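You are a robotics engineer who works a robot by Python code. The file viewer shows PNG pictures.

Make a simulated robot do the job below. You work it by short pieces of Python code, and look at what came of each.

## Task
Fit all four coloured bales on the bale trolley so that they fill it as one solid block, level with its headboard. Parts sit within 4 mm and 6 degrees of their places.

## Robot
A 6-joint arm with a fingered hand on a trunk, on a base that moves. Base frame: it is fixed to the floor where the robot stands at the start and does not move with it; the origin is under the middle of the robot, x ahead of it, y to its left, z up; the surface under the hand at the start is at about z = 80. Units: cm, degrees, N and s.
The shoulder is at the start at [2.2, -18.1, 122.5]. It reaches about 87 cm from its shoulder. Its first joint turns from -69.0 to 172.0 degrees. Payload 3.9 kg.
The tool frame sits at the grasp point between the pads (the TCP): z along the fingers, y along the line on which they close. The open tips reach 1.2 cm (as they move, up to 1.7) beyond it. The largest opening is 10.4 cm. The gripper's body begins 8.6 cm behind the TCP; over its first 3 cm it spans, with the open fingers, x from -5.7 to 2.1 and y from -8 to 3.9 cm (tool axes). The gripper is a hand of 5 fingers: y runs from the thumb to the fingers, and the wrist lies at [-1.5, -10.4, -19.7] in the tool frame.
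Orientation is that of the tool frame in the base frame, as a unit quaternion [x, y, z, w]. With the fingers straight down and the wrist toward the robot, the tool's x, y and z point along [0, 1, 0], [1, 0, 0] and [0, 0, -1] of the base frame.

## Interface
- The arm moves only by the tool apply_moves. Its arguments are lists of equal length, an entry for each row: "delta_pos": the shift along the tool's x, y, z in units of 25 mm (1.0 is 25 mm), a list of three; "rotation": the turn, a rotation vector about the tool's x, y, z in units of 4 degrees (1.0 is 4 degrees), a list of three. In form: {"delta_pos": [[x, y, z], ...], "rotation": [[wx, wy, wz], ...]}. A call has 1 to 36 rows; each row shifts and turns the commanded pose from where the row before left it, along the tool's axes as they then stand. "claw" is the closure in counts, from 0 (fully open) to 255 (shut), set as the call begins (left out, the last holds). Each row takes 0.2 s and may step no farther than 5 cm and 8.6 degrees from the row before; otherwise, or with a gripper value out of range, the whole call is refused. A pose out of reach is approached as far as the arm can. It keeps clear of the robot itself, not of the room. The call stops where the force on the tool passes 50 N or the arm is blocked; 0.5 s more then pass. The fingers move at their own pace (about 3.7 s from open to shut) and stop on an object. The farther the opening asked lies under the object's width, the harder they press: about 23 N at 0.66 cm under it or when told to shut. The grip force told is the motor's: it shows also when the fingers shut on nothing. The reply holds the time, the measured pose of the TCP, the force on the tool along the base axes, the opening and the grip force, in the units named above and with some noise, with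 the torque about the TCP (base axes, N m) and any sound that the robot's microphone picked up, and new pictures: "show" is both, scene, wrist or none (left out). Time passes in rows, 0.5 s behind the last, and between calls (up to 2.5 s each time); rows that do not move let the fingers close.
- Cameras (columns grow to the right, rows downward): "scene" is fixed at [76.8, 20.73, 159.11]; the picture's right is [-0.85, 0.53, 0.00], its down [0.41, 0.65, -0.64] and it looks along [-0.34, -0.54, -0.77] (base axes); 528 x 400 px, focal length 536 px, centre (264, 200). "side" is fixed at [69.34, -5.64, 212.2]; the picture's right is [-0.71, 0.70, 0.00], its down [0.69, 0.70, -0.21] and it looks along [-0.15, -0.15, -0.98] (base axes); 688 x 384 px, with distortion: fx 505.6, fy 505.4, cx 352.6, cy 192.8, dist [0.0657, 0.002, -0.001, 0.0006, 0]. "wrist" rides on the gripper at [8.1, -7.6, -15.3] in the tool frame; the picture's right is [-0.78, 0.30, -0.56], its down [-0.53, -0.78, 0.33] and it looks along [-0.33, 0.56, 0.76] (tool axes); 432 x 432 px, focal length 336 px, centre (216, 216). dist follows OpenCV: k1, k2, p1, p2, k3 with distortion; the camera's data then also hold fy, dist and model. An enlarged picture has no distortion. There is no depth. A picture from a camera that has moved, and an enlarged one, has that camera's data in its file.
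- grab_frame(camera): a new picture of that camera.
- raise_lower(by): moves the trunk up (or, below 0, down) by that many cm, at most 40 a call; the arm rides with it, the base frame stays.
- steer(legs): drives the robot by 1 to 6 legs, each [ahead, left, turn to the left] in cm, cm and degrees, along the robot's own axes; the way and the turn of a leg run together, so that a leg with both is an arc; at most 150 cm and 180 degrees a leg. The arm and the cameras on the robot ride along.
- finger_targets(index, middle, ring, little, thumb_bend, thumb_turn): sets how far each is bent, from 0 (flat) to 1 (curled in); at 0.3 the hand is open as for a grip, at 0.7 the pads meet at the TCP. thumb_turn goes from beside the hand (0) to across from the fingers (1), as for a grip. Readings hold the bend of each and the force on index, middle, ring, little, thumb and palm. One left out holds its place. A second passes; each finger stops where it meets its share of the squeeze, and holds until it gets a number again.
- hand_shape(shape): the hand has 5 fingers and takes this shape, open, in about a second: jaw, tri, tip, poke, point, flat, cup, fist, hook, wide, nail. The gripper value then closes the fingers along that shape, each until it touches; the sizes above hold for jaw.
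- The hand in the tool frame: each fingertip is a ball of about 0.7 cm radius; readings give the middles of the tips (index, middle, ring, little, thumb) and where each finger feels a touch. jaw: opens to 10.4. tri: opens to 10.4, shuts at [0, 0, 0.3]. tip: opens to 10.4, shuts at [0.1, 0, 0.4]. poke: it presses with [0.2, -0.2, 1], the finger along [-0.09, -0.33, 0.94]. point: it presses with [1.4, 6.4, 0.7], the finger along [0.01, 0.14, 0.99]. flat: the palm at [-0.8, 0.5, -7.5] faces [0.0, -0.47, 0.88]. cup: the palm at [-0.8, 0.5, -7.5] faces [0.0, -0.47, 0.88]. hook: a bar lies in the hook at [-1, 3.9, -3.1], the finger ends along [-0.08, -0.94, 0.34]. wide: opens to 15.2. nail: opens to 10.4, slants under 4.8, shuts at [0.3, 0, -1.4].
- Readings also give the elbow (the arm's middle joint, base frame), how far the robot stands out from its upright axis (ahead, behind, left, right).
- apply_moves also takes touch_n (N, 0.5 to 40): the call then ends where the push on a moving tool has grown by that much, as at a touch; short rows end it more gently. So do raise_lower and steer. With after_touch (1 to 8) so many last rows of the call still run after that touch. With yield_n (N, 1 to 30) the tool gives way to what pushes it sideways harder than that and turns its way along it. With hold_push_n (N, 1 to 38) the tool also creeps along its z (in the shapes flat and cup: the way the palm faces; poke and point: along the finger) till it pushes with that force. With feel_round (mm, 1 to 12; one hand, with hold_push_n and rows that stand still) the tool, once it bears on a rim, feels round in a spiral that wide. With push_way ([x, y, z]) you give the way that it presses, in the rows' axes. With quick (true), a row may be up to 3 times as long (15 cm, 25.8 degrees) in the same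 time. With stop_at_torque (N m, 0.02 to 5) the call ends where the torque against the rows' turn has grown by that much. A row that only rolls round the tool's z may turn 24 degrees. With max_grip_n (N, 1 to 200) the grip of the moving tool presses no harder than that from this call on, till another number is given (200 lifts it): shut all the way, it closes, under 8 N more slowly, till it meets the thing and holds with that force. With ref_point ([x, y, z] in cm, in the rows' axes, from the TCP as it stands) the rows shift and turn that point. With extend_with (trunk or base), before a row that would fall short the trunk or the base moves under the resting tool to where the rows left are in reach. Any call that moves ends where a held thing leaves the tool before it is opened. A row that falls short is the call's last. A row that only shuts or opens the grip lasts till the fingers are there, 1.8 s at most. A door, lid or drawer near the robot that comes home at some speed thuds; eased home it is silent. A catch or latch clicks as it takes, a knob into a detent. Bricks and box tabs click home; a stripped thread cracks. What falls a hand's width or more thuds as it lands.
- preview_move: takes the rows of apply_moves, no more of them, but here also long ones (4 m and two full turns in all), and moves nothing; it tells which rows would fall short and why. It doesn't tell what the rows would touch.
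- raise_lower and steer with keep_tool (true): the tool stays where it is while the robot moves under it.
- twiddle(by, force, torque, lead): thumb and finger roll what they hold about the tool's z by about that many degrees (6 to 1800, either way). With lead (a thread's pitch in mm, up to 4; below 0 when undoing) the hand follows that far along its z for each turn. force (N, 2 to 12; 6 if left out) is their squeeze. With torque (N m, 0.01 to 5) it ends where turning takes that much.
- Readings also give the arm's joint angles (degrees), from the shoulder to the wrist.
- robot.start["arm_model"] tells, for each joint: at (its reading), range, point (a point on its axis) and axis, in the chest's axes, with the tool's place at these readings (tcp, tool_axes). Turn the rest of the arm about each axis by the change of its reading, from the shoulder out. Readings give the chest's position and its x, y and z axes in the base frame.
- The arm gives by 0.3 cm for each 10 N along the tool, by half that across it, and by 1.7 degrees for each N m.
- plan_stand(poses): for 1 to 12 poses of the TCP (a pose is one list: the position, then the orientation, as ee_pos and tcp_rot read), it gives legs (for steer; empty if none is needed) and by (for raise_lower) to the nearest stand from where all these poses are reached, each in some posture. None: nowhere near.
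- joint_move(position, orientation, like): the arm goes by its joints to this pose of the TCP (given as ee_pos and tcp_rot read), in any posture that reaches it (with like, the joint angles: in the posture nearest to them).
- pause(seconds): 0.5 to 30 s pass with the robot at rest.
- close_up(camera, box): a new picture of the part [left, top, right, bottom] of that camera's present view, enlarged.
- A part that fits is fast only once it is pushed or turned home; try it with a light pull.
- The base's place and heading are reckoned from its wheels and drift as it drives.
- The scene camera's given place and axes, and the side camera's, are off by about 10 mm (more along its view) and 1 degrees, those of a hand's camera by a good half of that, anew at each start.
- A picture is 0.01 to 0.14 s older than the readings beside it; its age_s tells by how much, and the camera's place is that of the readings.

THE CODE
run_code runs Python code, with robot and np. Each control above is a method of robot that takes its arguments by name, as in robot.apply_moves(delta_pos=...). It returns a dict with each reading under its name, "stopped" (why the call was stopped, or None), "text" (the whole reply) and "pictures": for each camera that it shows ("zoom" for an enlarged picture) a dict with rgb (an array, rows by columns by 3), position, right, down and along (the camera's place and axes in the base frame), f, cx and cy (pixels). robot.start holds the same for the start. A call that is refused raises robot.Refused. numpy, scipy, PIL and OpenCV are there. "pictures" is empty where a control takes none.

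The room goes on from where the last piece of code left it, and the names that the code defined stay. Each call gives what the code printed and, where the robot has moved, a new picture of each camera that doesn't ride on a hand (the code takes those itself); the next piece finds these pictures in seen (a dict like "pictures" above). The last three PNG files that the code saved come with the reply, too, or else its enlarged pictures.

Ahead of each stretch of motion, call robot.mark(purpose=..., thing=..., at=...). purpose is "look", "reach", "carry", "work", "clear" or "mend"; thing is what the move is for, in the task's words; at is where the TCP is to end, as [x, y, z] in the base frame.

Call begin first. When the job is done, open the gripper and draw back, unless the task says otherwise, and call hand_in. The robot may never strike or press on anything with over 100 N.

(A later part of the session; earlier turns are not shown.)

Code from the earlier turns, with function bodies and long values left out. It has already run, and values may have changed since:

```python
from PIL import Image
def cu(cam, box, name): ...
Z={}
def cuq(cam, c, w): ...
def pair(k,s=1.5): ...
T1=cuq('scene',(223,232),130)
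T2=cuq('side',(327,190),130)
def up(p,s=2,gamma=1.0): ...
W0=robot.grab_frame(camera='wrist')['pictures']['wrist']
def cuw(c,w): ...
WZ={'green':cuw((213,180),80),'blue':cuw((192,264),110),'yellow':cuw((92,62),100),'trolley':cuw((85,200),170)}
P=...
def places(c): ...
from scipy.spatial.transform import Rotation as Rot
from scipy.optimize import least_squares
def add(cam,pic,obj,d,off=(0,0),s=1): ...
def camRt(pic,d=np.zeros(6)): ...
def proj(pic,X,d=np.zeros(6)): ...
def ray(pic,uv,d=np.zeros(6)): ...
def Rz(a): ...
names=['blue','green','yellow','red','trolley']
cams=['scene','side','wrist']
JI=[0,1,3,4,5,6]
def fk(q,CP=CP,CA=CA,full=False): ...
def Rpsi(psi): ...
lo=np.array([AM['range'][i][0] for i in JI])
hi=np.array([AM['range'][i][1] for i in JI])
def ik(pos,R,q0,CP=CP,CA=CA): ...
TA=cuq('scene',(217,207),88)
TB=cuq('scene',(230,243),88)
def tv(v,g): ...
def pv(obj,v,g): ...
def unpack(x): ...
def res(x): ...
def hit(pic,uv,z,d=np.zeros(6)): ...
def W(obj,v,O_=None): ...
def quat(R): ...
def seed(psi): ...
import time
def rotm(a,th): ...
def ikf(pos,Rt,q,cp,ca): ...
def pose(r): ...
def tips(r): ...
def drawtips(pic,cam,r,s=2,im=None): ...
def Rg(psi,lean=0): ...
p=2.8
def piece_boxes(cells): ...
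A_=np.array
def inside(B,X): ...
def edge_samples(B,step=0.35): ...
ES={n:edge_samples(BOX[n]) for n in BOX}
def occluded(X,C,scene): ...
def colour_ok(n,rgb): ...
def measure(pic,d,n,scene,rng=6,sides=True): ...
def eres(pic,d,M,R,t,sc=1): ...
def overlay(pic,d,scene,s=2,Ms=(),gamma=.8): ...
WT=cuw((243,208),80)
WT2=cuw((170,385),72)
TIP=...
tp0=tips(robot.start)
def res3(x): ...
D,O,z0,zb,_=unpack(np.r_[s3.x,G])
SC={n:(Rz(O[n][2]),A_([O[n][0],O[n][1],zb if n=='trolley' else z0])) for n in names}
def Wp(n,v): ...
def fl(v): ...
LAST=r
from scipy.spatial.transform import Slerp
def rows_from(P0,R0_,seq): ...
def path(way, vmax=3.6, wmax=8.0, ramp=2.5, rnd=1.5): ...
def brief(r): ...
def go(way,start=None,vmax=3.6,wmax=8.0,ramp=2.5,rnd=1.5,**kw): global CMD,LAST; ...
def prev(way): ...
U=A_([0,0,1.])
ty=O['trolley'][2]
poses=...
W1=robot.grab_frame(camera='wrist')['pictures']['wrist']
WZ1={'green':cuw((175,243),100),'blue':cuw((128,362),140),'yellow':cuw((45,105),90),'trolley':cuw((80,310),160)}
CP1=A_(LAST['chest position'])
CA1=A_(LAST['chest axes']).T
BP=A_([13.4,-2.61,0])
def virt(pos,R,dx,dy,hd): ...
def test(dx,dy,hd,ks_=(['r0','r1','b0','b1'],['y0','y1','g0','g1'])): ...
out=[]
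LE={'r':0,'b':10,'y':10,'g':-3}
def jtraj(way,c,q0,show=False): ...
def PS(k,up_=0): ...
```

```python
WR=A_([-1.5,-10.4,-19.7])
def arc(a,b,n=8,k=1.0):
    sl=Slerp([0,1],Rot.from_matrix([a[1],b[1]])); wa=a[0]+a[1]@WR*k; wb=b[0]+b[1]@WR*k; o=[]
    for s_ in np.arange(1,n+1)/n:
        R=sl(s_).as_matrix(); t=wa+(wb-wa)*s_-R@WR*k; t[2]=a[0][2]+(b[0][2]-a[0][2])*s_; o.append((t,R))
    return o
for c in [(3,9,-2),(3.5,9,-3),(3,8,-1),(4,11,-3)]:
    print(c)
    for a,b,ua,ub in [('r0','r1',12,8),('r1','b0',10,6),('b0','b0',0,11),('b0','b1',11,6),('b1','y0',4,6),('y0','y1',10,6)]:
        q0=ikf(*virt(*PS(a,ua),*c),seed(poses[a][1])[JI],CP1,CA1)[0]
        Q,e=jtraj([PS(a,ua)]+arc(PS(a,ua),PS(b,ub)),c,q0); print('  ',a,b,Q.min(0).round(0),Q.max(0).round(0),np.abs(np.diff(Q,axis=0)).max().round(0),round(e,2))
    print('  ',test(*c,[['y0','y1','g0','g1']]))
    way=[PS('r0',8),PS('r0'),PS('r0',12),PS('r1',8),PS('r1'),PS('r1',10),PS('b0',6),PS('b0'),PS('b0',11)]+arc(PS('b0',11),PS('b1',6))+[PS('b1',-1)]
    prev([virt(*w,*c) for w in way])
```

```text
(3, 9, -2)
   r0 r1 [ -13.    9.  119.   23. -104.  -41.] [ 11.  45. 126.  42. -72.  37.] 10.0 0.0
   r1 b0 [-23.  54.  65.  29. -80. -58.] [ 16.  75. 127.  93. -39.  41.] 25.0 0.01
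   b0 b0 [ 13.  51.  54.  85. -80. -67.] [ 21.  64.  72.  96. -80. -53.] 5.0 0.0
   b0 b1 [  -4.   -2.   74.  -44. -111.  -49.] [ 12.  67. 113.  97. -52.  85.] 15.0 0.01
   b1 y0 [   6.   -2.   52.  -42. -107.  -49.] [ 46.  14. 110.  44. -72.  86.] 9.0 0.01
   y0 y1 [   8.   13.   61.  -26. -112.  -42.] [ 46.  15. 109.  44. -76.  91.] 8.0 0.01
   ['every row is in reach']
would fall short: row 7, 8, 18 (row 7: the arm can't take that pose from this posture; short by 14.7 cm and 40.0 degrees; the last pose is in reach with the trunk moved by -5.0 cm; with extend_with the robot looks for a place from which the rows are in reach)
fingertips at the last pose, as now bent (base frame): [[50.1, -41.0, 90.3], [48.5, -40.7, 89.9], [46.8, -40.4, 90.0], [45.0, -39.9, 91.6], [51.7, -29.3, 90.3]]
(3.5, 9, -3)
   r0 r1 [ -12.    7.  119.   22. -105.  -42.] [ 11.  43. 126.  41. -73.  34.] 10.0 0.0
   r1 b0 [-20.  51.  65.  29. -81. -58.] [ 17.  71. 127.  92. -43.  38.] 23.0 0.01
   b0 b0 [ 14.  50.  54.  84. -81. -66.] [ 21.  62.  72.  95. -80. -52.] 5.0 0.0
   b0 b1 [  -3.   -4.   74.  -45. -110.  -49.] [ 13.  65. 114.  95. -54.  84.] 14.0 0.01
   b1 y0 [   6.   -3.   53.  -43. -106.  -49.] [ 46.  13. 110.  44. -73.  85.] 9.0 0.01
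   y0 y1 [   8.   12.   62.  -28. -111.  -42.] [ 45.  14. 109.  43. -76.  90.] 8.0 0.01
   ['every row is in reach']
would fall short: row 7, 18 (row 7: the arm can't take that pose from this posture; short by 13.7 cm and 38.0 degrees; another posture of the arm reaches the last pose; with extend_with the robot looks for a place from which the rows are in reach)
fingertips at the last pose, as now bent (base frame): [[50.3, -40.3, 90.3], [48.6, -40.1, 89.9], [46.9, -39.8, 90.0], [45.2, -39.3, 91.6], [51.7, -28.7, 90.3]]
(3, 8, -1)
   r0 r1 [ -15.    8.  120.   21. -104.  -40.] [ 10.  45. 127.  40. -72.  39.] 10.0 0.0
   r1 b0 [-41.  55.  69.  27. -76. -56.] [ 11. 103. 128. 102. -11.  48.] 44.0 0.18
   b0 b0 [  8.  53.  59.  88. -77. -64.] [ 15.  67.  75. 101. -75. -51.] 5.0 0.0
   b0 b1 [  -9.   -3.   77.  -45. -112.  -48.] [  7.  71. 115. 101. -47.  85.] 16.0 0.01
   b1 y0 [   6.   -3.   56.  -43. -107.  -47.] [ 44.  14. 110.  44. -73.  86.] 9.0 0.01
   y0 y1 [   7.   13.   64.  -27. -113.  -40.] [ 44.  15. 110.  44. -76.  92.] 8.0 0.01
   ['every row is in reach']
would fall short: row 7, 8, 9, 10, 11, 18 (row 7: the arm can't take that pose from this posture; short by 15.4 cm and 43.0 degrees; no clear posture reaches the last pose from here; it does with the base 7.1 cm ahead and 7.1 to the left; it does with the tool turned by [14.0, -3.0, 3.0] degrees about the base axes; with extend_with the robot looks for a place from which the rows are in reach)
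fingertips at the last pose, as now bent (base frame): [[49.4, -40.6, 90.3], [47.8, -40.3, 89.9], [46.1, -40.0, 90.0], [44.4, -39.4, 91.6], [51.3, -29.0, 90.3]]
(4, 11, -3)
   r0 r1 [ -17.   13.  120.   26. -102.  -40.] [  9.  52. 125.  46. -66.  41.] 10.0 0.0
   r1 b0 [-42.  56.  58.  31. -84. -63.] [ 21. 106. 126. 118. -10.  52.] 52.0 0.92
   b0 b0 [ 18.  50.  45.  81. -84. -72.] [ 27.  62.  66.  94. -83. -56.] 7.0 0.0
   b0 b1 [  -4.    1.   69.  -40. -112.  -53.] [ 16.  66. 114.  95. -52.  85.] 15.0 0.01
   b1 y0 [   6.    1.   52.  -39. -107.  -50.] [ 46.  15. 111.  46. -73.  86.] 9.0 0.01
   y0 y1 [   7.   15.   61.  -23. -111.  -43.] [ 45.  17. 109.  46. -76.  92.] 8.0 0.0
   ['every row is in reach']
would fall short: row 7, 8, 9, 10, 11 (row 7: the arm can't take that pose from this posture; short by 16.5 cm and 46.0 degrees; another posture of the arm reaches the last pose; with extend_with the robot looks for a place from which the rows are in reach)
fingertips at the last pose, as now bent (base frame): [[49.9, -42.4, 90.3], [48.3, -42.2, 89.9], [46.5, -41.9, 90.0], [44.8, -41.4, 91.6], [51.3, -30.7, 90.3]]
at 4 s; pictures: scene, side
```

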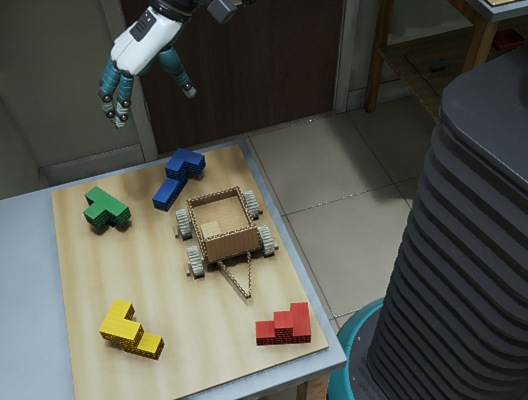

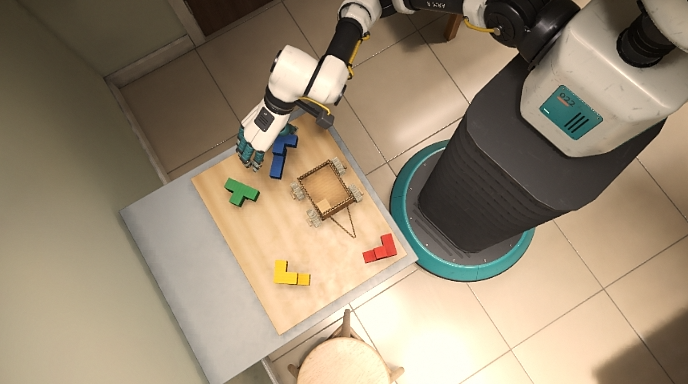

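```python
for c in [(-6,7,0),(-4,7,0),(-7,6,0),(-6,8,2),(-8,5,2)]:
    print(c)
    for a,b,ua,ub in [('r0','r0',0,12),('r0','r1',12,8),('r1','b0',10,6),('b0','b0',0,11),('b0','b1',11,6),('b1','b1',6,0)]:
        q0=ikf(*virt(*PS(a,ua),*c),seed(poses[a][1])[JI],CP1,CA1)[0]
        Q,e=jtraj([PS(a,ua)]+arc(PS(a,ua),PS(b,ub)),c,q0); print('  ',a,b,Q.min(0).round(0),Q.max(0).round(0),np.abs(np.diff(Q,axis=0)).max().round(0),round(e,2))
    way=[PS('r0',8),PS('r0'),PS('r0',12),PS('r1',8),PS('r1'),PS('r1',10),PS('b0',6),PS('b0'),PS('b0',11)]+arc(PS('b0',11),PS('b1',6))+[PS('b1',-1)]
    prev([virt(*w,*c) for w in way])
```

```text
(-6, 7, 0)
   r0 r0 [  20.    3.   85.   35. -101.  -58.] [ 24.   4. 100.  36. -86. -47.] 4.0 0.0
   r0 r1 [   7.    4.  100.   15. -100.  -45.] [ 24.  26. 111.  36. -81.  21.] 8.0 0.0
   r1 b0 [  8.  30.  41.  20. -86. -65.] [ 41.  48. 112.  74. -69.  21.] 16.0 0.0
   b0 b0 [ 38.  41.  22.  63. -89. -77.] [ 51.  48.  53.  74. -81. -56.] 18.0 1.25
   b0 b1 [  18.   -3.   56.  -44. -109.  -53.] [ 36.  49.  96.  74. -69.  90.] 12.0 0.01
   b1 b1 [  17.   -3.   88.  -44. -108.   91.] [  20.   -3.   94.  -42. -101.   97.] 3.0 0.0
would fall short: row 8 (row 8: the arm is stretched; short by 2.0 cm and 0.0 degrees; another posture of the arm reaches the last pose; with extend_with the robot looks for a place from which the rows are in reach)
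fingertips at the last pose, as now bent (base frame): [[57.8, -40.2, 90.3], [56.1, -39.9, 89.9], [54.4, -39.6, 90.0], [52.7, -39.0, 91.6], [59.8, -28.7, 90.3]]
(-4, 7, 0)
   r0 r0 [  17.    3.   90.   35. -102.  -57.] [ 21.   4. 105.  37. -87. -46.] 4.0 0.0
   r0 r1 [   3.    5.  105.   17. -101.  -44.] [ 21.  29. 115.  37. -81.  24.] 8.0 0.0
   r1 b0 [  2.  33.  52.  22. -85. -60.] [ 32.  52. 116.  79. -65.  24.] 17.0 0.01
   b0 b0 [ 30.  43.  33.  70. -87. -73.] [ 41.  53.  61.  80. -81. -53.] 10.0 0.01
   b0 b1 [  13.   -3.   64.  -45. -110.  -49.] [ 28.  53. 101.  81. -66.  89.] 12.0 0.01
   b1 b1 [  13.   -3.   93.  -44. -109.   90.] [  17.   -3.   98.  -43. -102.   96.] 3.0 0.0
every row is in reach
fingertips at the last pose, as now bent (base frame): [[55.8, -40.2, 90.3], [54.1, -39.9, 89.9], [52.4, -39.6, 90.0], [50.7, -39.0, 91.6], [57.8, -28.7, 90.3]]
(-7, 6, 0)
   r0 r0 [  22.    1.   82.   33. -101.  -58.] [ 26.   2.  97.  34. -85. -48.] 4.0 0.0
   r0 r1 [   9.    2.   98.   13. -100.  -46.] [ 26.  23. 109.  34. -82.  19.] 8.0 0.01
   r1 b0 [ 10.  26.  42.  18. -85. -64.] [ 42.  46. 111.  71. -71.  18.] 16.0 0.0
   b0 b0 [ 39.  40.  21.  62. -89. -76.] [ 52.  47.  54.  72. -80. -55.] 19.0 1.12
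   b0 b1 [  20.   -5.   57.  -45. -108.  -52.] [ 37.  47.  94.  73. -70.  91.] 12.0 0.01
   b1 b1 [  18.   -5.   86.  -45. -107.   92.] [  21.   -5.   91.  -43. -101.   98.] 2.0 0.0
would fall short: row 8 (row 8: the arm is stretched; short by 2.4 cm and 0.0 degrees; another posture of the arm reaches the last pose; with extend_with the robot looks for a place from which the rows are in reach)
fingertips at the last pose, as now bent (base frame): [[58.8, -39.2, 90.3], [57.1, -38.9, 89.9], [55.4, -38.6, 90.0], [53.7, -38.0, 91.6], [60.8, -27.7, 90.3]]
(-6, 8, 2)
   r0 r0 [  19.    7.   87.   38. -100.  -56.] [ 23.   9. 101.  41. -85. -45.] 4.0 0.0
   r0 r1 [  3.   9. 102.  19. -99. -43.] [ 22.  33. 112.  40. -78.  26.] 8.0 0.0
   r1 b0 [  3.  37.  38.  25. -85. -68.] [ 42.  53. 113.  78. -64.  26.] 17.0 0.01
   b0 b0 [ 37.  44.  22.  66. -89. -78.] [ 49.  52.  51.  77. -81. -58.] 13.0 2.2
   b0 b1 [  15.    1.   54.  -40. -111.  -54.] [ 34.  53.  97.  78. -66.  91.] 12.0 0.01
   b1 b1 [  15.    1.   90.  -40. -110.   93.] [  18.    1.   95.  -39. -103.   98.] 3.0 0.0
would fall short: row 8 (row 8: the arm is stretched; short by 3.2 cm and 0.0 degrees; another posture of the arm reaches the last pose; with extend_with the robot looks for a place from which the rows are in reach)
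fingertips at the last pose, as now bent (base frame): [[56.4, -42.7, 90.3], [54.7, -42.4, 89.9], [53.1, -42.0, 90.0], [51.4, -41.3, 91.6], [58.8, -31.3, 90.3]]
(-8, 5, 2)
   r0 r0 [ 22.   2.  82.  33. -99. -57.] [ 26.   3.  96.  34. -84. -47.] 4.0 0.0
   r0 r1 [  9.   3.  97.  12. -99. -45.] [ 26.  23. 109.  34. -82.  21.] 8.0 0.0
   r1 b0 [  9.  27.  46.  17. -84. -61.] [ 38.  48. 111.  73. -69.  21.] 16.0 0.0
   b0 b0 [ 36.  41.  21.  64. -88. -76.] [ 49.  49.  56.  75. -78. -53.] 13.0 0.31
   b0 b1 [  19.   -4.   59.  -45. -109.  -49.] [ 34.  49.  94.  75. -69.  93.] 12.0 0.01
   b1 b1 [  19.   -4.   85.  -44. -108.   94.] [  22.   -4.   90.  -43. -102.  100.] 2.0 0.0
would fall short: row 8 (row 8: the arm is stretched; short by 1.0 cm and 0.0 degrees; another posture of the arm reaches the last pose; with extend_with the robot looks for a place from which the rows are in reach)
fingertips at the last pose, as now bent (base frame): [[58.5, -39.8, 90.3], [56.9, -39.5, 89.9], [55.2, -39.0, 90.0], [53.5, -38.4, 91.6], [60.9, -28.3, 90.3]]
at 4 s; pictures: scene, side
```

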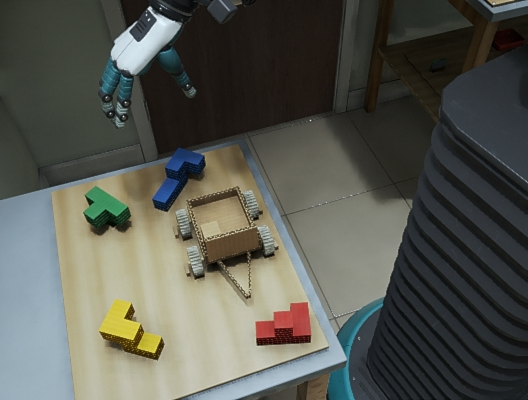

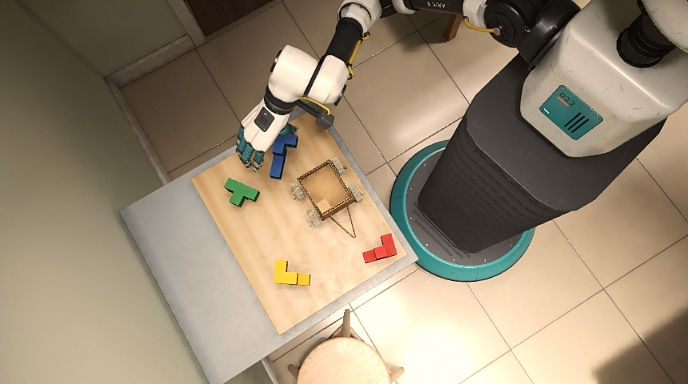

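```python
robot.mark(purpose='reach',thing='red bale',at=fl(poses['r0'][0]))
LAST=robot.steer(legs=[[-3.5,7,0]]); print(LAST['robot x, y, heading'],LAST['stopped'])
LAST=robot.hand_shape(shape='tri'); brief(LAST)
prev([PS('r0',6),PS('r0')])
a=pose(LAST); b=PS('r0',6.5)
mid=arc(a,b,4,0)[2]; mid=(mid[0]+[0,0,3],mid[1])
go([mid,b],claw=120)
W2=robot.grab_frame(camera='wrist')['pictures']['wrist']
drawtips(W2,'wrist',LAST,im=overlay(W2,D['wrist'],SC)).save('a.png')
```

```text
[9.89, 4.24, -0.1] None
t 7.0 pos [ 54.85 -34.6  106.49] psi 0.00 z-axis [ 0.     0.003 -1.   ] stopped None
  F [-0.2, 0.0, 0.0] gap 10.21 grip 0.1 ff [0.1, 0.1, 0.0, 0.0, 0.0, 0.1] bend [0.31, 0.3, 0.92, 0.92, 0.3, 0.97]
  tips [[0.81, 5.81, 0.37], [-0.93, 5.9, 0.5], [-2.45, -0.67, -4.96], [-3.67, -0.88, -5.62], [0.04, -5.86, 0.14]] q [5.2, 57.2, 0.0, 121.8, 46.8, -78.1, 26.8] chest [7.2, 4.11, 132.64]
every row is in reach
fingertips at the last pose, as now bent (base frame): [[59.6, -5.4, 83.6], [61.1, -6.2, 83.5], [59.3, -12.7, 88.9], [60.2, -13.5, 89.5], [54.6, -16.0, 83.7]]
t 10.4 pos [ 57.47 -10.83  90.44] psi 60.68 z-axis [-0.001 -0.004 -1.   ] stopped None
  F [0.5, -1.0, -0.4] gap 5.38 grip 0.0 ff [0.0, 0.0, 0.0, 0.1, 0.1, 0.0] bend [0.49, 0.49, 0.95, 0.96, 0.5, 1.0]
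  tips [[0.86, 3.35, 0.45], [-0.84, 3.44, 0.39], [-2.51, -0.7, -5.57], [-3.59, -0.82, -6.21], [-0.01, -3.5, 0.22]] q [17.3, 2.9, 0.0, 100.0, 34.5, -95.6, -51.1] chest [7.15, 4.37, 132.73]
   ["joints allow a turn about the tool's z of: [40.0, -40.0]"]
  rows 11 err [0.035 0.227 0.144] [-0.222  0.058 -0.003]
at 10 s; pictures: scene, side, a.png
```

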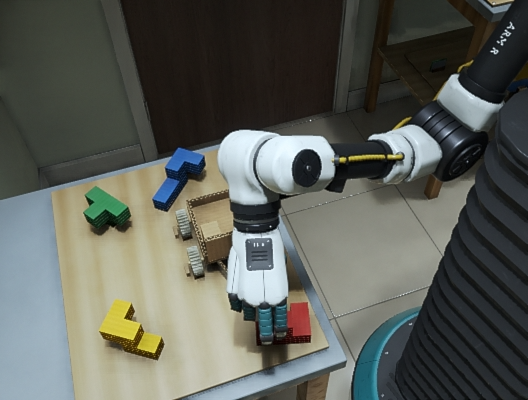

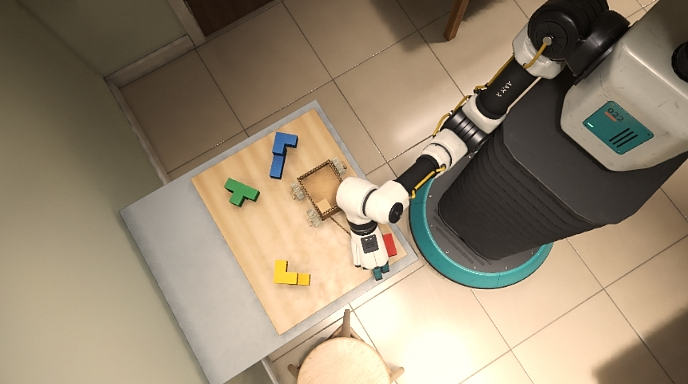

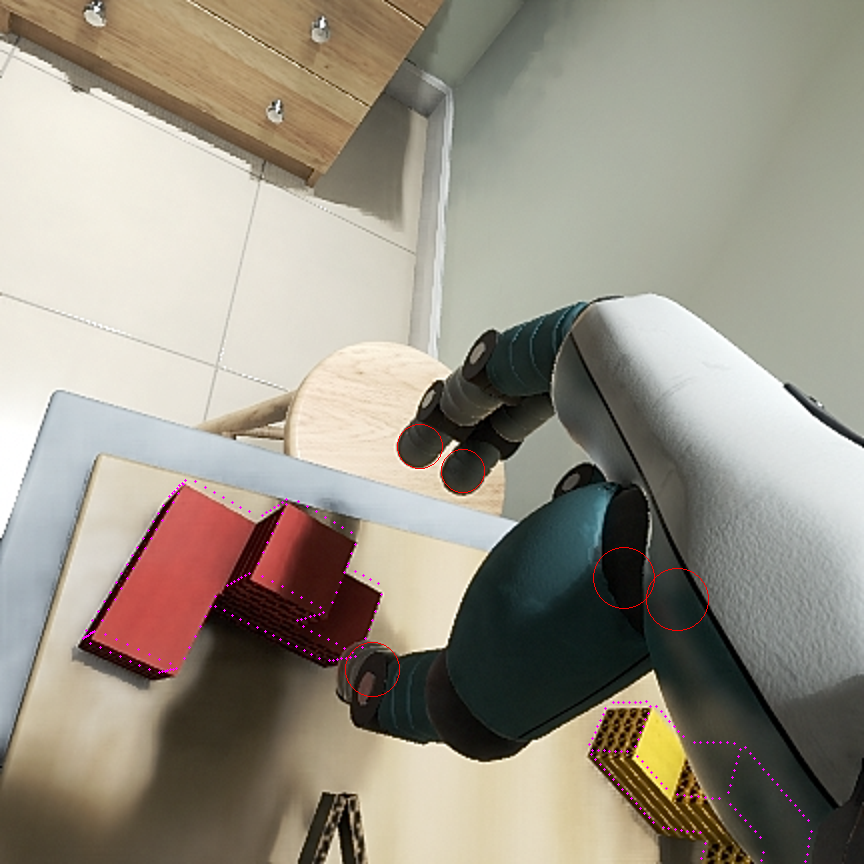

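```python
def zoom_on(cam,n,scene,base=None,pad=1.15,minw=None):
    base=base or (robot.grab_frame(camera=cam)['pictures'][cam] if cam=='wrist' else robot.start['pictures'][cam])
    ns=[n] if isinstance(n,str) else n
    X=np.concatenate([ES[k][:,:3]@scene[k][0].T+scene[k][1] for k in ns]); Rc,C=camRt(base,D[cam]); X=X[(X-C)@Rc[:,2]>2]
    if len(X)==0: return None
    u=proj(base,X,D[cam]); H_,W_=base['rgb'].shape[:2]; u=u[(u[:,0]>0)&(u[:,0]<W_)&(u[:,1]>0)&(u[:,1]<H_)]
    if len(u)<20: return None
    c=(u.min(0)+u.max(0))/2; w=min(W_,max(np.ptp(u[:,0])*pad+8,(np.ptp(u[:,1])*pad+8)*W_/H_,W_/6)); hh_=w*H_/W_
    c=np.clip(c,[w/2,hh_/2],[W_-w/2,H_-hh_/2])
    return robot.close_up(camera=cam,box=[float(v) for v in (c[0]-w/2,c[1]-hh_/2,c[0]+w/2,c[1]+hh_/2)])['pictures']['zoom']
WZ2={n:zoom_on('wrist',n,SC,W2) for n in ('red','yellow')}
for q in [W2]+list(WZ2.values())+[W0]+list(WZ.values())+[W1]+list(WZ1.values()): print(q['position'],q['along'])
H3=cuq('scene',(268,322),88)
drawtips(H3,'scene',LAST).save('a.png')
WT3=cuw((200,270),180); drawtips(WT3,'wrist',LAST,im=up(WT3,2,.5)).save('b.png')
im=Image.new('RGB',(1728,864))
im.paste(drawtips(WT,'wrist',robot.start),(0,0)); im.paste(drawtips(WT2,'wrist',robot.start),(864,0)); im.save('c.png')
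```

```text
[ 46.66 -13.46 105.67] [ 0.565  0.317 -0.762]
[ 46.66 -13.46 105.67] [ 0.565  0.317 -0.762]
[ 46.66 -13.46 105.67] [ 0.565  0.317 -0.762]
[ 37.31 -30.97 121.79] [ 0.556 -0.332 -0.762]
[ 37.31 -30.97 121.79] [ 0.556 -0.332 -0.762]
[ 37.31 -30.97 121.79] [ 0.556 -0.332 -0.762]
[ 37.31 -30.97 121.79] [ 0.556 -0.332 -0.762]
[ 37.31 -30.97 121.79] [ 0.556 -0.332 -0.762]
[ 50.82 -33.51 121.71] [ 0.555 -0.332 -0.763]
[ 50.82 -33.51 121.71] [ 0.555 -0.332 -0.763]
[ 50.82 -33.51 121.71] [ 0.555 -0.332 -0.763]
[ 50.82 -33.51 121.71] [ 0.555 -0.332 -0.763]
[ 50.82 -33.51 121.71] [ 0.555 -0.332 -0.763]
at 10 s; pictures: a.png, b.png, c.png
```

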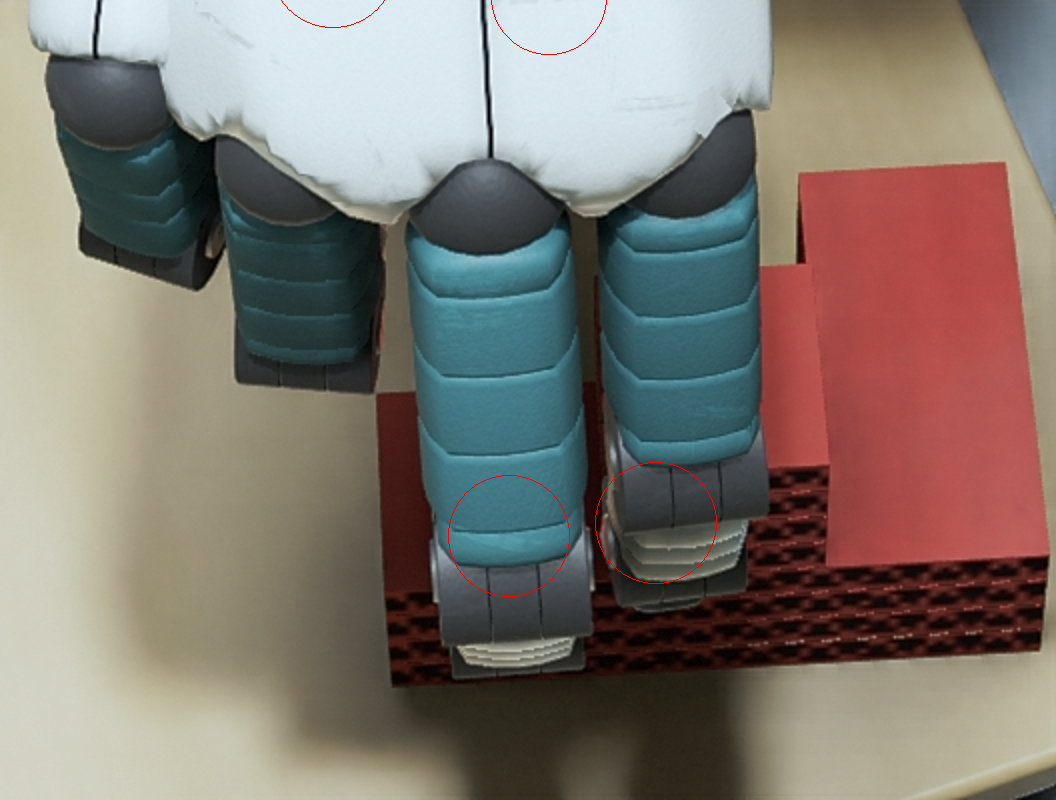

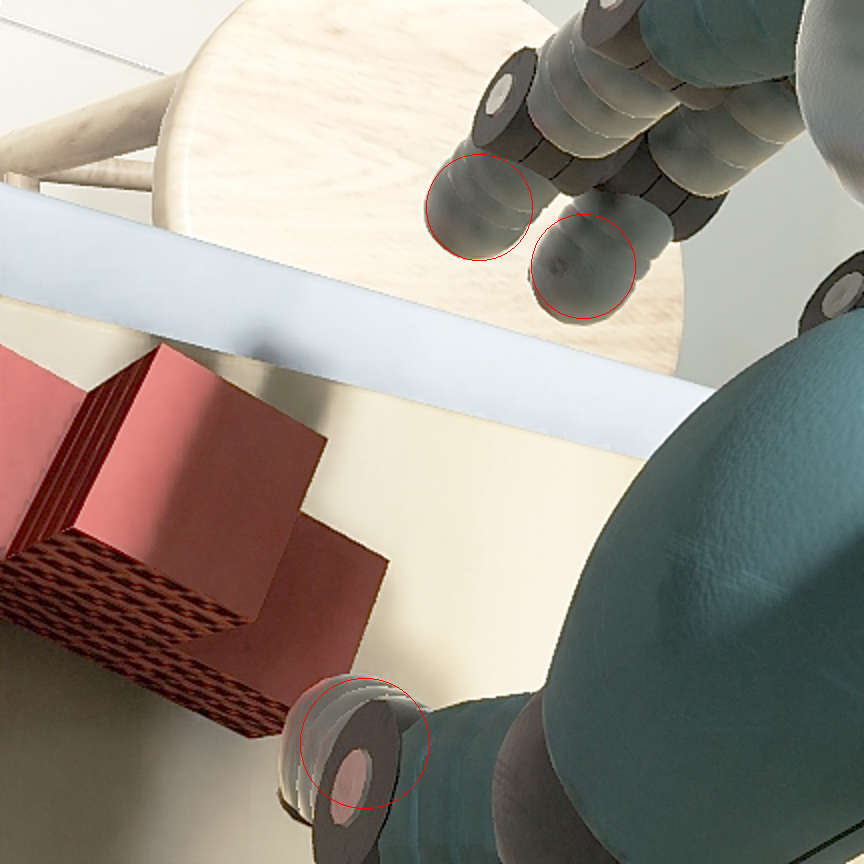

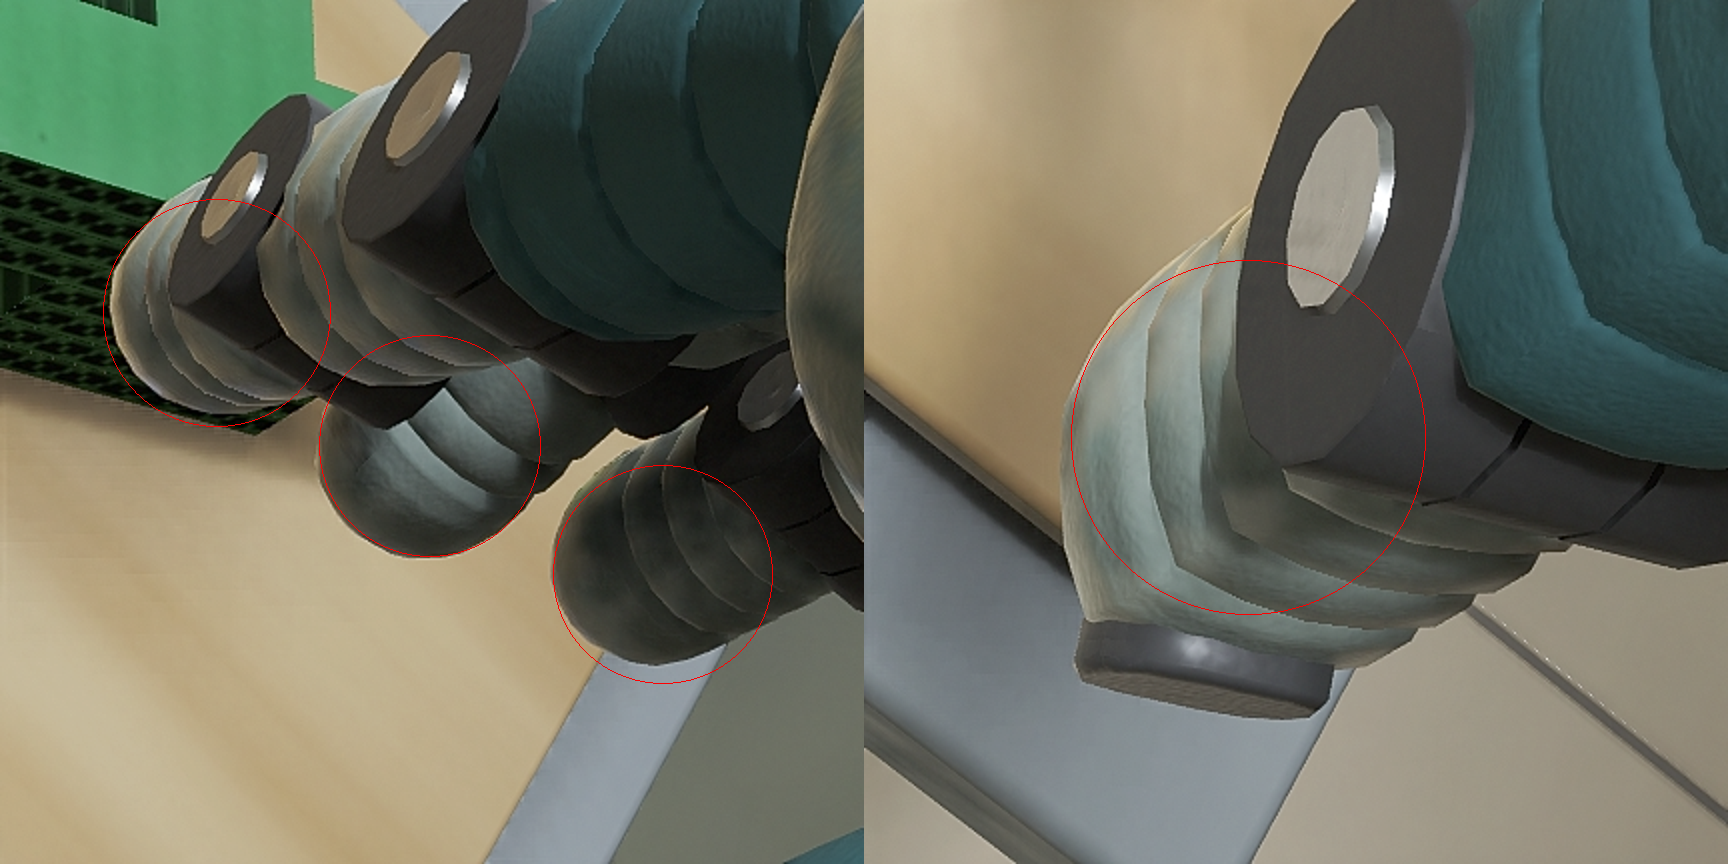

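```python
VIEWS=[]  # dict(cam, stand, items=[(pic,obj,M)])
def align_view(cam,items,scene,rngs=(24,12,6,3),d0=None,verbose=True):
    d0=D[cam].copy() if d0 is None else d0; d=d0.copy()
    for rng in rngs:
        it=[(pic,n,measure(pic,d,n,scene,rng,sides=rng<10)) for pic,n in items if pic is not None]; it=[i for i in it if len(i[2])>5]
        f=lambda x: np.r_[np.concatenate([eres(pic,x,M,*scene[n]) for pic,n,M in it]),(x-d0)/.5]
        s=least_squares(f,d,loss='cauchy',f_scale=max(.7,rng/5)); d=s.x
    if verbose: print(cam,[(n,len(M)) for _,n,M in it],'rms %.2f'%np.sqrt(np.median(s.fun**2)*2.2),d-d0)
    return it,d
def add_view(cam,stand,items,scene,rngs=(24,12,6,3)):
    it,d=align_view(cam,items,scene,rngs); VIEWS.append(dict(cam=cam,stand=stand,items=it,d=d)); return it,d
add_view('scene',0,[(Z[n][0],n) for n in P]+[(T1,'trolley'),(TA,'trolley'),(TB,'trolley')],SC,(4,3))
add_view('side',0,[(Z[n][1],n) for n in P]+[(T2,'trolley')],SC,(4,3))
add_view('wrist',0,[(WZ[n],n) for n in WZ],SC,(6,3))
add_view('wrist',1,[(WZ1[n],n) for n in WZ1],SC)
it,d=add_view('wrist',2,[(WZ2[n],n) for n in WZ2],SC)
overlay(WZ2['red'],d,SC,2,[it[0][2]]).save('a.png')
tp2=tips(LAST)
TIPS=[(c,pic,tp0[i],uv,2.5,0) for c,pic,i,uv in TIP[:3]]+[('wrist',WT,tp0[0],A_([220,305])/2,4,0),('wrist',WT,tp0[1],A_([428,446])/2,4,0),('wrist',WT,tp0[2],A_([655,563])/2,4,0),('wrist',WT3,tp2[0],A_([478,207])/2,2,2),('wrist',WT3,tp2[1],A_([582,270])/2,2,2),('wrist',WT2,tp0[4],A_([1255-864,450])/2,12,0)]
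STAND=2; BS={}
def Bapply(b,R,t):  # world -> that stand's reported frame
    Rb=Rz(b[2]); c=A_([10,0,0.]); return Rb@R,Rb@(t-c)+c+[b[0],b[1],b[3]]
def BA():
    global D,O,z0,zb,BS
    st=sorted({v['stand'] for v in VIEWS}-{STAND}); wv=[i for i,v in enumerate(VIEWS) if v['cam']=='wrist']
    def un(x):
        D_,O_,z0_,zb_,_=unpack(x); B={k:x[35+4*i:39+4*i] for i,k in enumerate(st)}; B[STAND]=np.zeros(4); o=35+4*len(st)
        N={k:x[o+6*i:o+6*i+6] for i,k in enumerate(wv)}
        return D_,O_,z0_,zb_,B,N
    def f(x):
        D_,O_,z0_,zb_,B,N=un(x); S_={n:(Rz(O_[n][2]),A_([O_[n][0],O_[n][1],zb_ if n=='trolley' else z0_])) for n in names}; r=[]
        for i,v in enumerate(VIEWS):
            d=D_[v['cam']]+N.get(i,0)
            for pic,n,M in v['items']:
                e=eres(pic,d,M,*Bapply(B[v['stand']],*S_[n])); r.append(np.sign(e)*np.sqrt(np.log1p(e**2))/1.2)
        for c,pic,X,uv,sg,k in TIPS: r.append((proj(pic,X,D_[c])[0]-uv)/sg)
        for c in cams: r.append(D_[c]/(A_([.6,.6,1.0,.6,.6,.6])*(0.55 if c=='wrist' else 1)))
        for k in st: r.append(B[k]/[.3,.3,.4,.03])
        for k in wv: r.append(N[k]/[.04,.04,.04,.1,.1,.1])
        return np.concatenate(r)
    x0=np.r_[np.concatenate([D[c] for c in cams]),np.concatenate([O[n] for n in names]),z0,zb,np.concatenate([BS.get(k,np.zeros(4)) for k in st]),np.concatenate([VIEWS[i]['d']-D['wrist'] for i in wv])]
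    s=least_squares(f,x0,max_nfev=60); D,O,z0,zb,BS,N=un(s.x)
    for i in wv: VIEWS[i]['d']=D['wrist']+N[i]
    sd=np.sqrt(np.diag(np.linalg.inv(s.jac.T@s.jac)))
    print(D,'\n',O,z0,zb,'\n',BS,'\n',N,'\n sd',sd[12:35])
    return {n:(Rz(O[n][2]),A_([O[n][0],O[n][1],zb if n=='trolley' else z0])) for n in names}
t0=time.time(); SC=BA(); print(time.time()-t0)
```

```text
scene [('blue', 155), ('green', 112), ('yellow', 129), ('red', 106), ('trolley', 90), ('trolley', 77), ('trolley', 50)] rms 0.39 [-0.013  0.078  0.079  0.047  0.001 -0.004]
side [('blue', 119), ('green', 73), ('yellow', 57), ('red', 78), ('trolley', 61)] rms 0.29 [-0.155  0.159  0.141  0.067  0.067  0.018]
wrist [('green', 68), ('blue', 120), ('yellow', 112), ('trolley', 113)] rms 0.29 [-0.02   0.001  0.003  0.006  0.026  0.014]
wrist [('green', 99), ('blue', 129), ('yellow', 67), ('trolley', 19)] rms 0.38 [-0.011 -0.082  0.06  -0.034 -0.    -0.014]
wrist [('red', 61), ('yellow', 48)] rms 0.28 [ 0.014 -0.168  0.174  0.07   0.094 -0.06 ]
{'scene': array([ 0.372, -0.167,  0.717,  0.024, -1.139,  0.773]), 'side': array([ 0.087,  0.021,  0.913,  0.102, -0.219,  0.069]), 'wrist': array([ 0.563,  0.111, -0.687,  0.031, -0.089,  0.534])} 
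 {'blue': array([ 61.886, -44.762, 125.631]), 'green': array([ 74.789, -48.756, 111.381]), 'yellow': array([ 79.487, -23.439, 132.205]), 'red': array([ 60.08 , -11.235, 150.755]), 'trolley': array([ 59.676, -26.742, 167.016])} 81.21047045483998 85.42673943229939 
 {0: array([ 0.045,  0.087,  0.107, -0.001]), 1: array([-0.027,  0.111,  0.102,  0.003]), 2: array([0., 0., 0., 0.])} 
 {2: array([ 0.012,  0.002, -0.013,  0.007,  0.008,  0.02 ]), 3: array([-0.001,  0.003,  0.005, -0.01 , -0.044,  0.011]), 4: array([ 0.002, -0.004, -0.001,  0.019,  0.029,  0.003])} 
 sd [0.038 0.052 0.07  0.118 0.088 0.141 0.142 0.066 0.206 0.155 0.09  0.211 0.084 0.102 0.211 0.065 0.063 0.211 0.091 0.064 0.207 0.062 0.061]
0.8809716701507568
at 10 s; pictures: a.png
```

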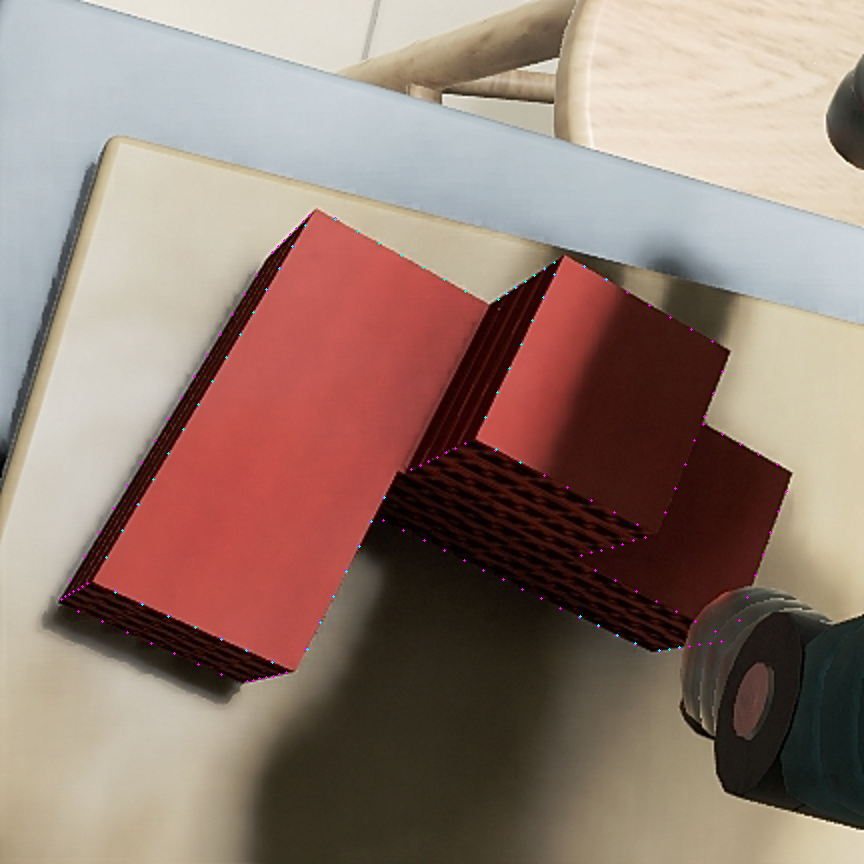

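```python
g_r=(Wp('red',(1.0,.5,0))+2.4*U,Rg(O['red'][2]-90))
robot.mark(purpose='reach',thing='red bale',at=fl(g_r[0]))
go([g_r],vmax=2.0,ramp=1.5)
def still(n=1,**kw):
    global LAST
    LAST=robot.apply_moves(delta_pos=[[0,0,0]]*n,rotation=[[0,0,0]]*n,**kw); brief(LAST); return LAST
if LAST['stopped'] is None and np.linalg.norm(pose(LAST)[0]-g_r[0])<.45:
    still(1,claw=255,max_grip_n=12)
W3=robot.grab_frame(camera='wrist')['pictures']['wrist']
drawtips(W3,'wrist',LAST,im=overlay(W3,D['wrist'],SC)).save('a.png')
```

```text
t 12.2 pos [ 56.82 -11.23  83.49] psi 60.68 z-axis [-0.001 -0.004 -1.   ] stopped None
  F [-0.2, 0.6, -0.4] gap 5.38 grip 0.0 ff [0.1, 0.0, 0.0, 0.1, 0.0, 0.1] bend [0.49, 0.49, 0.95, 0.96, 0.5, 1.0]
  tips [[0.86, 3.35, 0.45], [-0.84, 3.44, 0.39], [-2.51, -0.7, -5.57], [-3.59, -0.82, -6.21], [-0.01, -3.5, 0.22]] q [14.4, 3.0, 0.0, 91.0, 34.4, -85.8, -57.6] chest [7.14, 4.37, 132.73]
   ["joints allow a turn about the tool's z of: [30.0, -120.0]"]
  rows 6 err [-0.133 -0.141 -0.12 ] [-0.222  0.058 -0.079]
t 14.1 pos [ 56.84 -11.26  83.5 ] psi 60.68 z-axis [-0.001 -0.004 -1.   ] stopped None
  F [-0.5, -0.3, 0.1] gap 2.32 grip 11.3 ff [5.5, 6.0, 0.0, 0.1, 11.5, 0.0] bend [0.62, 0.62, 0.98, 0.99, 0.6, 1.0]
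  tips [[0.95, 1.71, 0.37], [-0.81, 1.66, 0.35], [-2.45, -0.68, -6.02], [-3.64, -0.62, -6.58], [-0.07, -1.96, 0.28]] q [14.5, 3.0, 0.0, 91.0, 34.4, -85.8, -57.6] chest [7.14, 4.37, 132.73]
   ['mean force: [-0.04, -0.08, 0.28]', 'touch: [[0.92, 1.24, 0.38], [-0.85, 1.2, 0.43], -, -, [0.09, -1.33, 0.25]]', "joints allow a turn about the tool's z of: [30.0, -120.0]"]
at 14 s; pictures: scene, side, a.png
```

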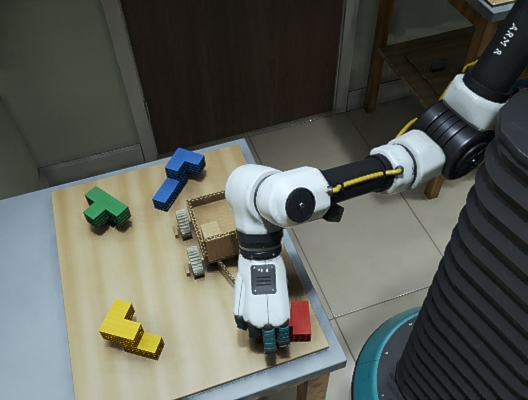

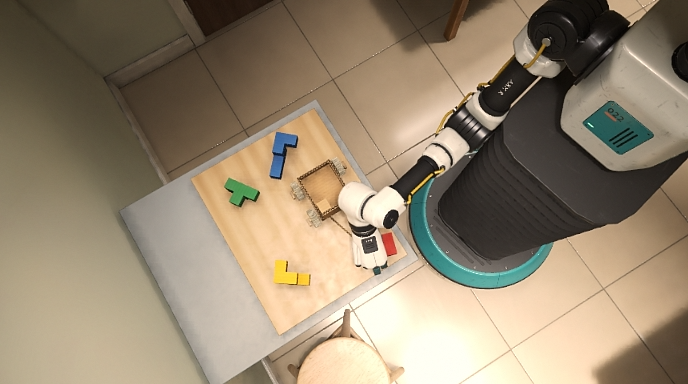

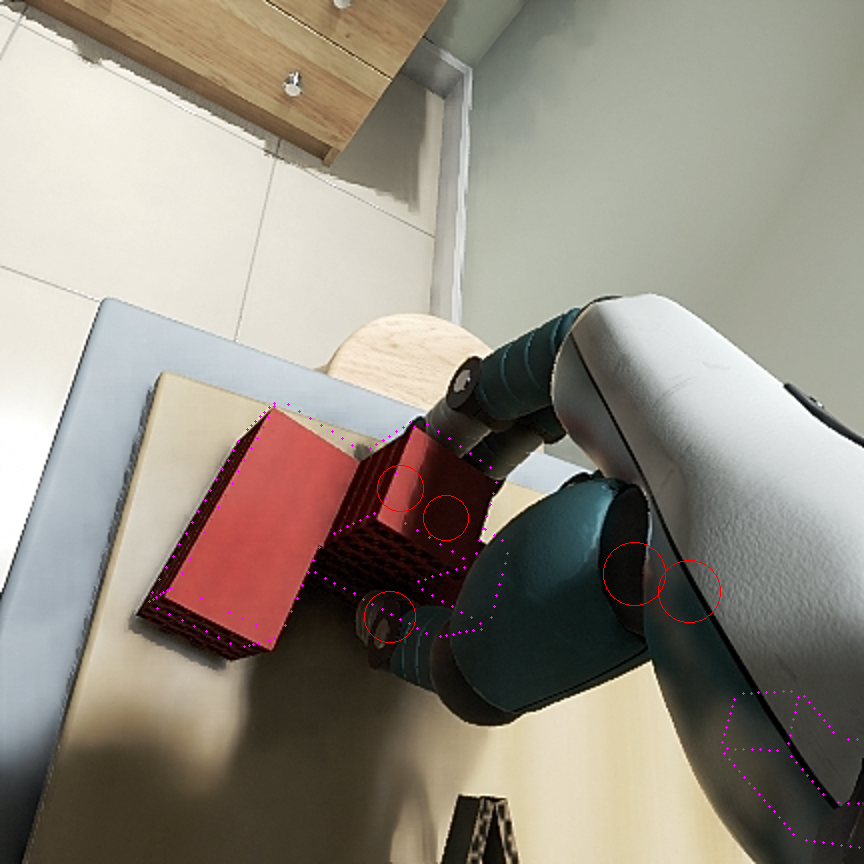

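```python
def dpose(T,x,n):
    R,t=T; c=R@ES[n][:,:3].mean(0)+t; dR=Rot.from_rotvec(np.radians(x[3:])).as_matrix(); return dR@R,dR@(t-c)+c+x[:3]
def fit_obj(n,pics,scene,rngs=(20,10,5,3),prior=(1,1,1,5,5,5),verbose=True):
    # pics: list of (pic,d)
    sc=dict(scene); T0=scene[n]; x=np.zeros(6)
    for rng in rngs:
        Ms=[measure(pic,d,n,sc,rng,sides=rng<8) for pic,d in pics]
        f=lambda x: np.r_[np.concatenate([eres(pic,d,M,*dpose(T0,x,n)) for (pic,d),M in zip(pics,Ms)]),x/A_(prior)]
        s=least_squares(f,x,loss='cauchy',f_scale=max(.7,rng/5)); x=s.x; sc[n]=dpose(T0,x,n)
    if verbose: print(n,[len(M) for M in Ms],'rms %.2f'%np.sqrt(np.median(s.fun**2)*2.2),'d',x,'sd',np.sqrt(np.diag(np.linalg.pinv(s.jac.T@s.jac))))
    return sc[n],Ms
def inhand(T,r): t,R=pose(r); return R.T@T[0],R.T@(T[1]-t)
def fromhand(Hd,r): t,R=pose(r); return R@Hd[0],R@Hd[1]+t
def tcp_for(T,Hd): R=T[0]@Hd[0].T; return T[1]-R@Hd[1],R
SOL={'blue':(180,(3,4)),'green':(90,(2,1)),'yellow':(180,(3,4)),'red':(270,(1,3))}
for n,(a,o) in SOL.items(): print(n,sorted(tuple(int(v) for v in np.floor(Rz(a)@(A_(c)+.5)+[*o,0])) for c in P[n]))
def goal(n,off=(0,0,0),T=None):
    R,t=T or SC['trolley']; a,o=SOL[n]; return R@Rz(a),R@(A_([o[0]*p,o[1]*p,0])+off)+t
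def offs(n,T,TT=None):
    TT=TT or SC['trolley']; g=goal(n,T=TT); c=(A_(P[n]).mean(0)+.5)*p; Rt=TT[0]
    return Rt.T@(T[0]@c+T[1]-g[0]@c-g[1]),Rt.T@np.degrees(Rot.from_matrix(T[0]@g[0].T).as_rotvec())
CUR=dict(SC)
zr=zoom_on('wrist','red',CUR,W3); zs=zoom_on('scene','red',CUR); zd=zoom_on('side','red',CUR)
T,Ms=fit_obj('red',[(zr,D['wrist'])],CUR); CUR['red']=T; HD=inhand(T,LAST)
fit_obj('red',[(zs,D['scene']),(zd,D['side'])],CUR,(6,3))
overlay(zr,D['wrist'],CUR,2,Ms).save('a.png')
a=pose(LAST); b=tcp_for(goal('red',(.2,.3,6.4)),HD); print(a[0],b[0],b[1])
```

```text
blue [(1, 0, 1), (2, 0, 1), (2, 1, 0), (2, 1, 1), (2, 2, 0), (2, 3, 0)]
green [(0, 1, 0), (0, 1, 1), (0, 2, 0), (0, 2, 1), (0, 3, 1), (1, 2, 1)]
yellow [(0, 3, 0), (1, 3, 0), (1, 3, 1), (2, 2, 1), (2, 3, 1)]
red [(1, 0, 0), (1, 1, 0), (1, 1, 1), (1, 2, 0), (2, 0, 0)]
red [59] rms 0.13 d [-0.268 -0.323  0.127 -0.841  0.293 -0.671] sd [0.013 0.011 0.029 0.219 0.336 0.167]
red [38, 36] rms 0.13 d [ 0.166  0.313 -0.052 -0.201 -0.025 -0.05 ] sd [0.019 0.017 0.106 1.259 0.76  0.213]
[ 56.84 -11.26  83.5 ] [ 54.277 -31.603  93.999] [[ 0.215  0.977  0.012]
 [ 0.977 -0.215 -0.001]
 [ 0.002  0.011 -1.   ]]
at 14 s; pictures: a.png
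```

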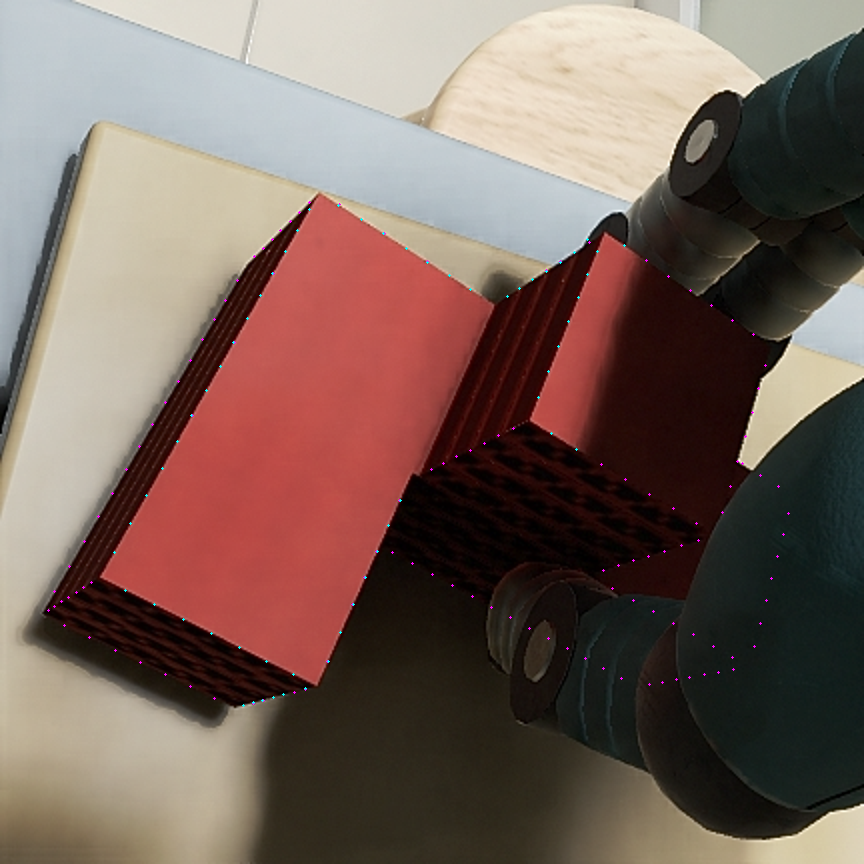

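```python
T2_,Ms2=fit_obj('red',[(zs,D['scene']),(zd,D['side'])],CUR,(10,6,3))
im=Image.new('RGB',(1056+1376,800)); im.paste(overlay(zs,D['scene'],{'red':T2_},2,[Ms2[0]]),(0,0)); im.paste(overlay(zd,D['side'],{'red':T2_},2,[Ms2[1]]),(1056,0)); im.save('a.png')
print(hit(WZ2['red'],A_([112,137])/2,z0,D['wrist']),hit(zr,A_([96,122])/2,z0,D['wrist']))
print(hit(W2,A_([343,793])/2,z0+3,D['wrist']),hit(W3,A_([477,796])/2,z0+3,D['wrist']))
for T_ in (T,T2_):
    Hd=inhand(T_,LAST); print(Hd[0]@A_([p,.5*p,0])+Hd[1],Hd[0])
t,R=pose(LAST); print(R.T@(W3['position']-t),R.T@(zr['position']-t),W3['age_s'],zr['age_s'],zs['age_s'])
t,R=pose(robot.start); print(R.T@(W0['position']-t))
print({k:v for k,v in zs.items() if k!='rgb'},{k:v for k,v in zd.items() if k!='rgb'})
for n in ('yellow','blue','green'):
    fit_obj(n,[(zoom_on('scene',n,SC),D['scene']),(zoom_on('side',n,SC),D['side'])],SC,(10,5,3))
```

```text
red [50, 30] rms 0.14 d [ 0.164  0.308 -0.059 -0.042  0.005 -0.123] sd [0.015 0.017 0.045 0.243 0.274 0.176]
[50.56  -5.385 81.21 ] [50.464 -5.508 81.21 ]
[ 57.618 -17.578  84.21 ] [ 57.351 -17.648  84.21 ]
[ 0.049 -0.255  2.169] [[ 1.     0.01   0.002]
 [ 0.01  -1.     0.011]
 [ 0.002 -0.011 -1.   ]]
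[0.054 0.088 2.227] [[ 1.     0.012  0.002]
 [ 0.012 -1.     0.012]
 [ 0.002 -0.012 -1.   ]]
[  8.131  -7.629 -15.289] [  8.131  -7.629 -15.289] 0.03 0.03 0.128
[  7.971  -7.469 -15.26 ]
{'position': array([ 76.8 ,  20.73, 159.11]), 'right': array([-0.848,  0.53 ,  0.   ]), 'down': array([ 0.408,  0.653, -0.638]), 'along': array([-0.339, -0.541, -0.77 ]), 'f': 3214.3, 'cx': 149.4, 'cy': -538.0, 'age_s': 0.128} {'position': array([ 69.34,  -5.64, 212.2 ]), 'right': array([-0.713,  0.702,  0.   ]), 'down': array([ 0.685,  0.696, -0.214]), 'along': array([-0.15 , -0.152, -0.977]), 'f': 3025.5, 'cx': 183.6, 'cy': -136.6, 'age_s': 0.112}
yellow [131, 57] rms 0.23 d [ 0.089  0.206  0.002 -0.373 -0.011  0.09 ] sd [0.004 0.013 0.023 0.154 0.128 0.096]
blue [157, 118] rms 0.18 d [ 0.125  0.159 -0.005 -0.561  0.044  0.134] sd [0.006 0.012 0.016 0.165 0.144 0.1  ]
green [111, 73] rms 0.19 d [ 0.128  0.179 -0.012 -0.248  0.136  0.117] sd [0.006 0.015 0.018 0.151 0.161 0.08 ]
at 14 s; pictures: none, as the robot has not moved
```

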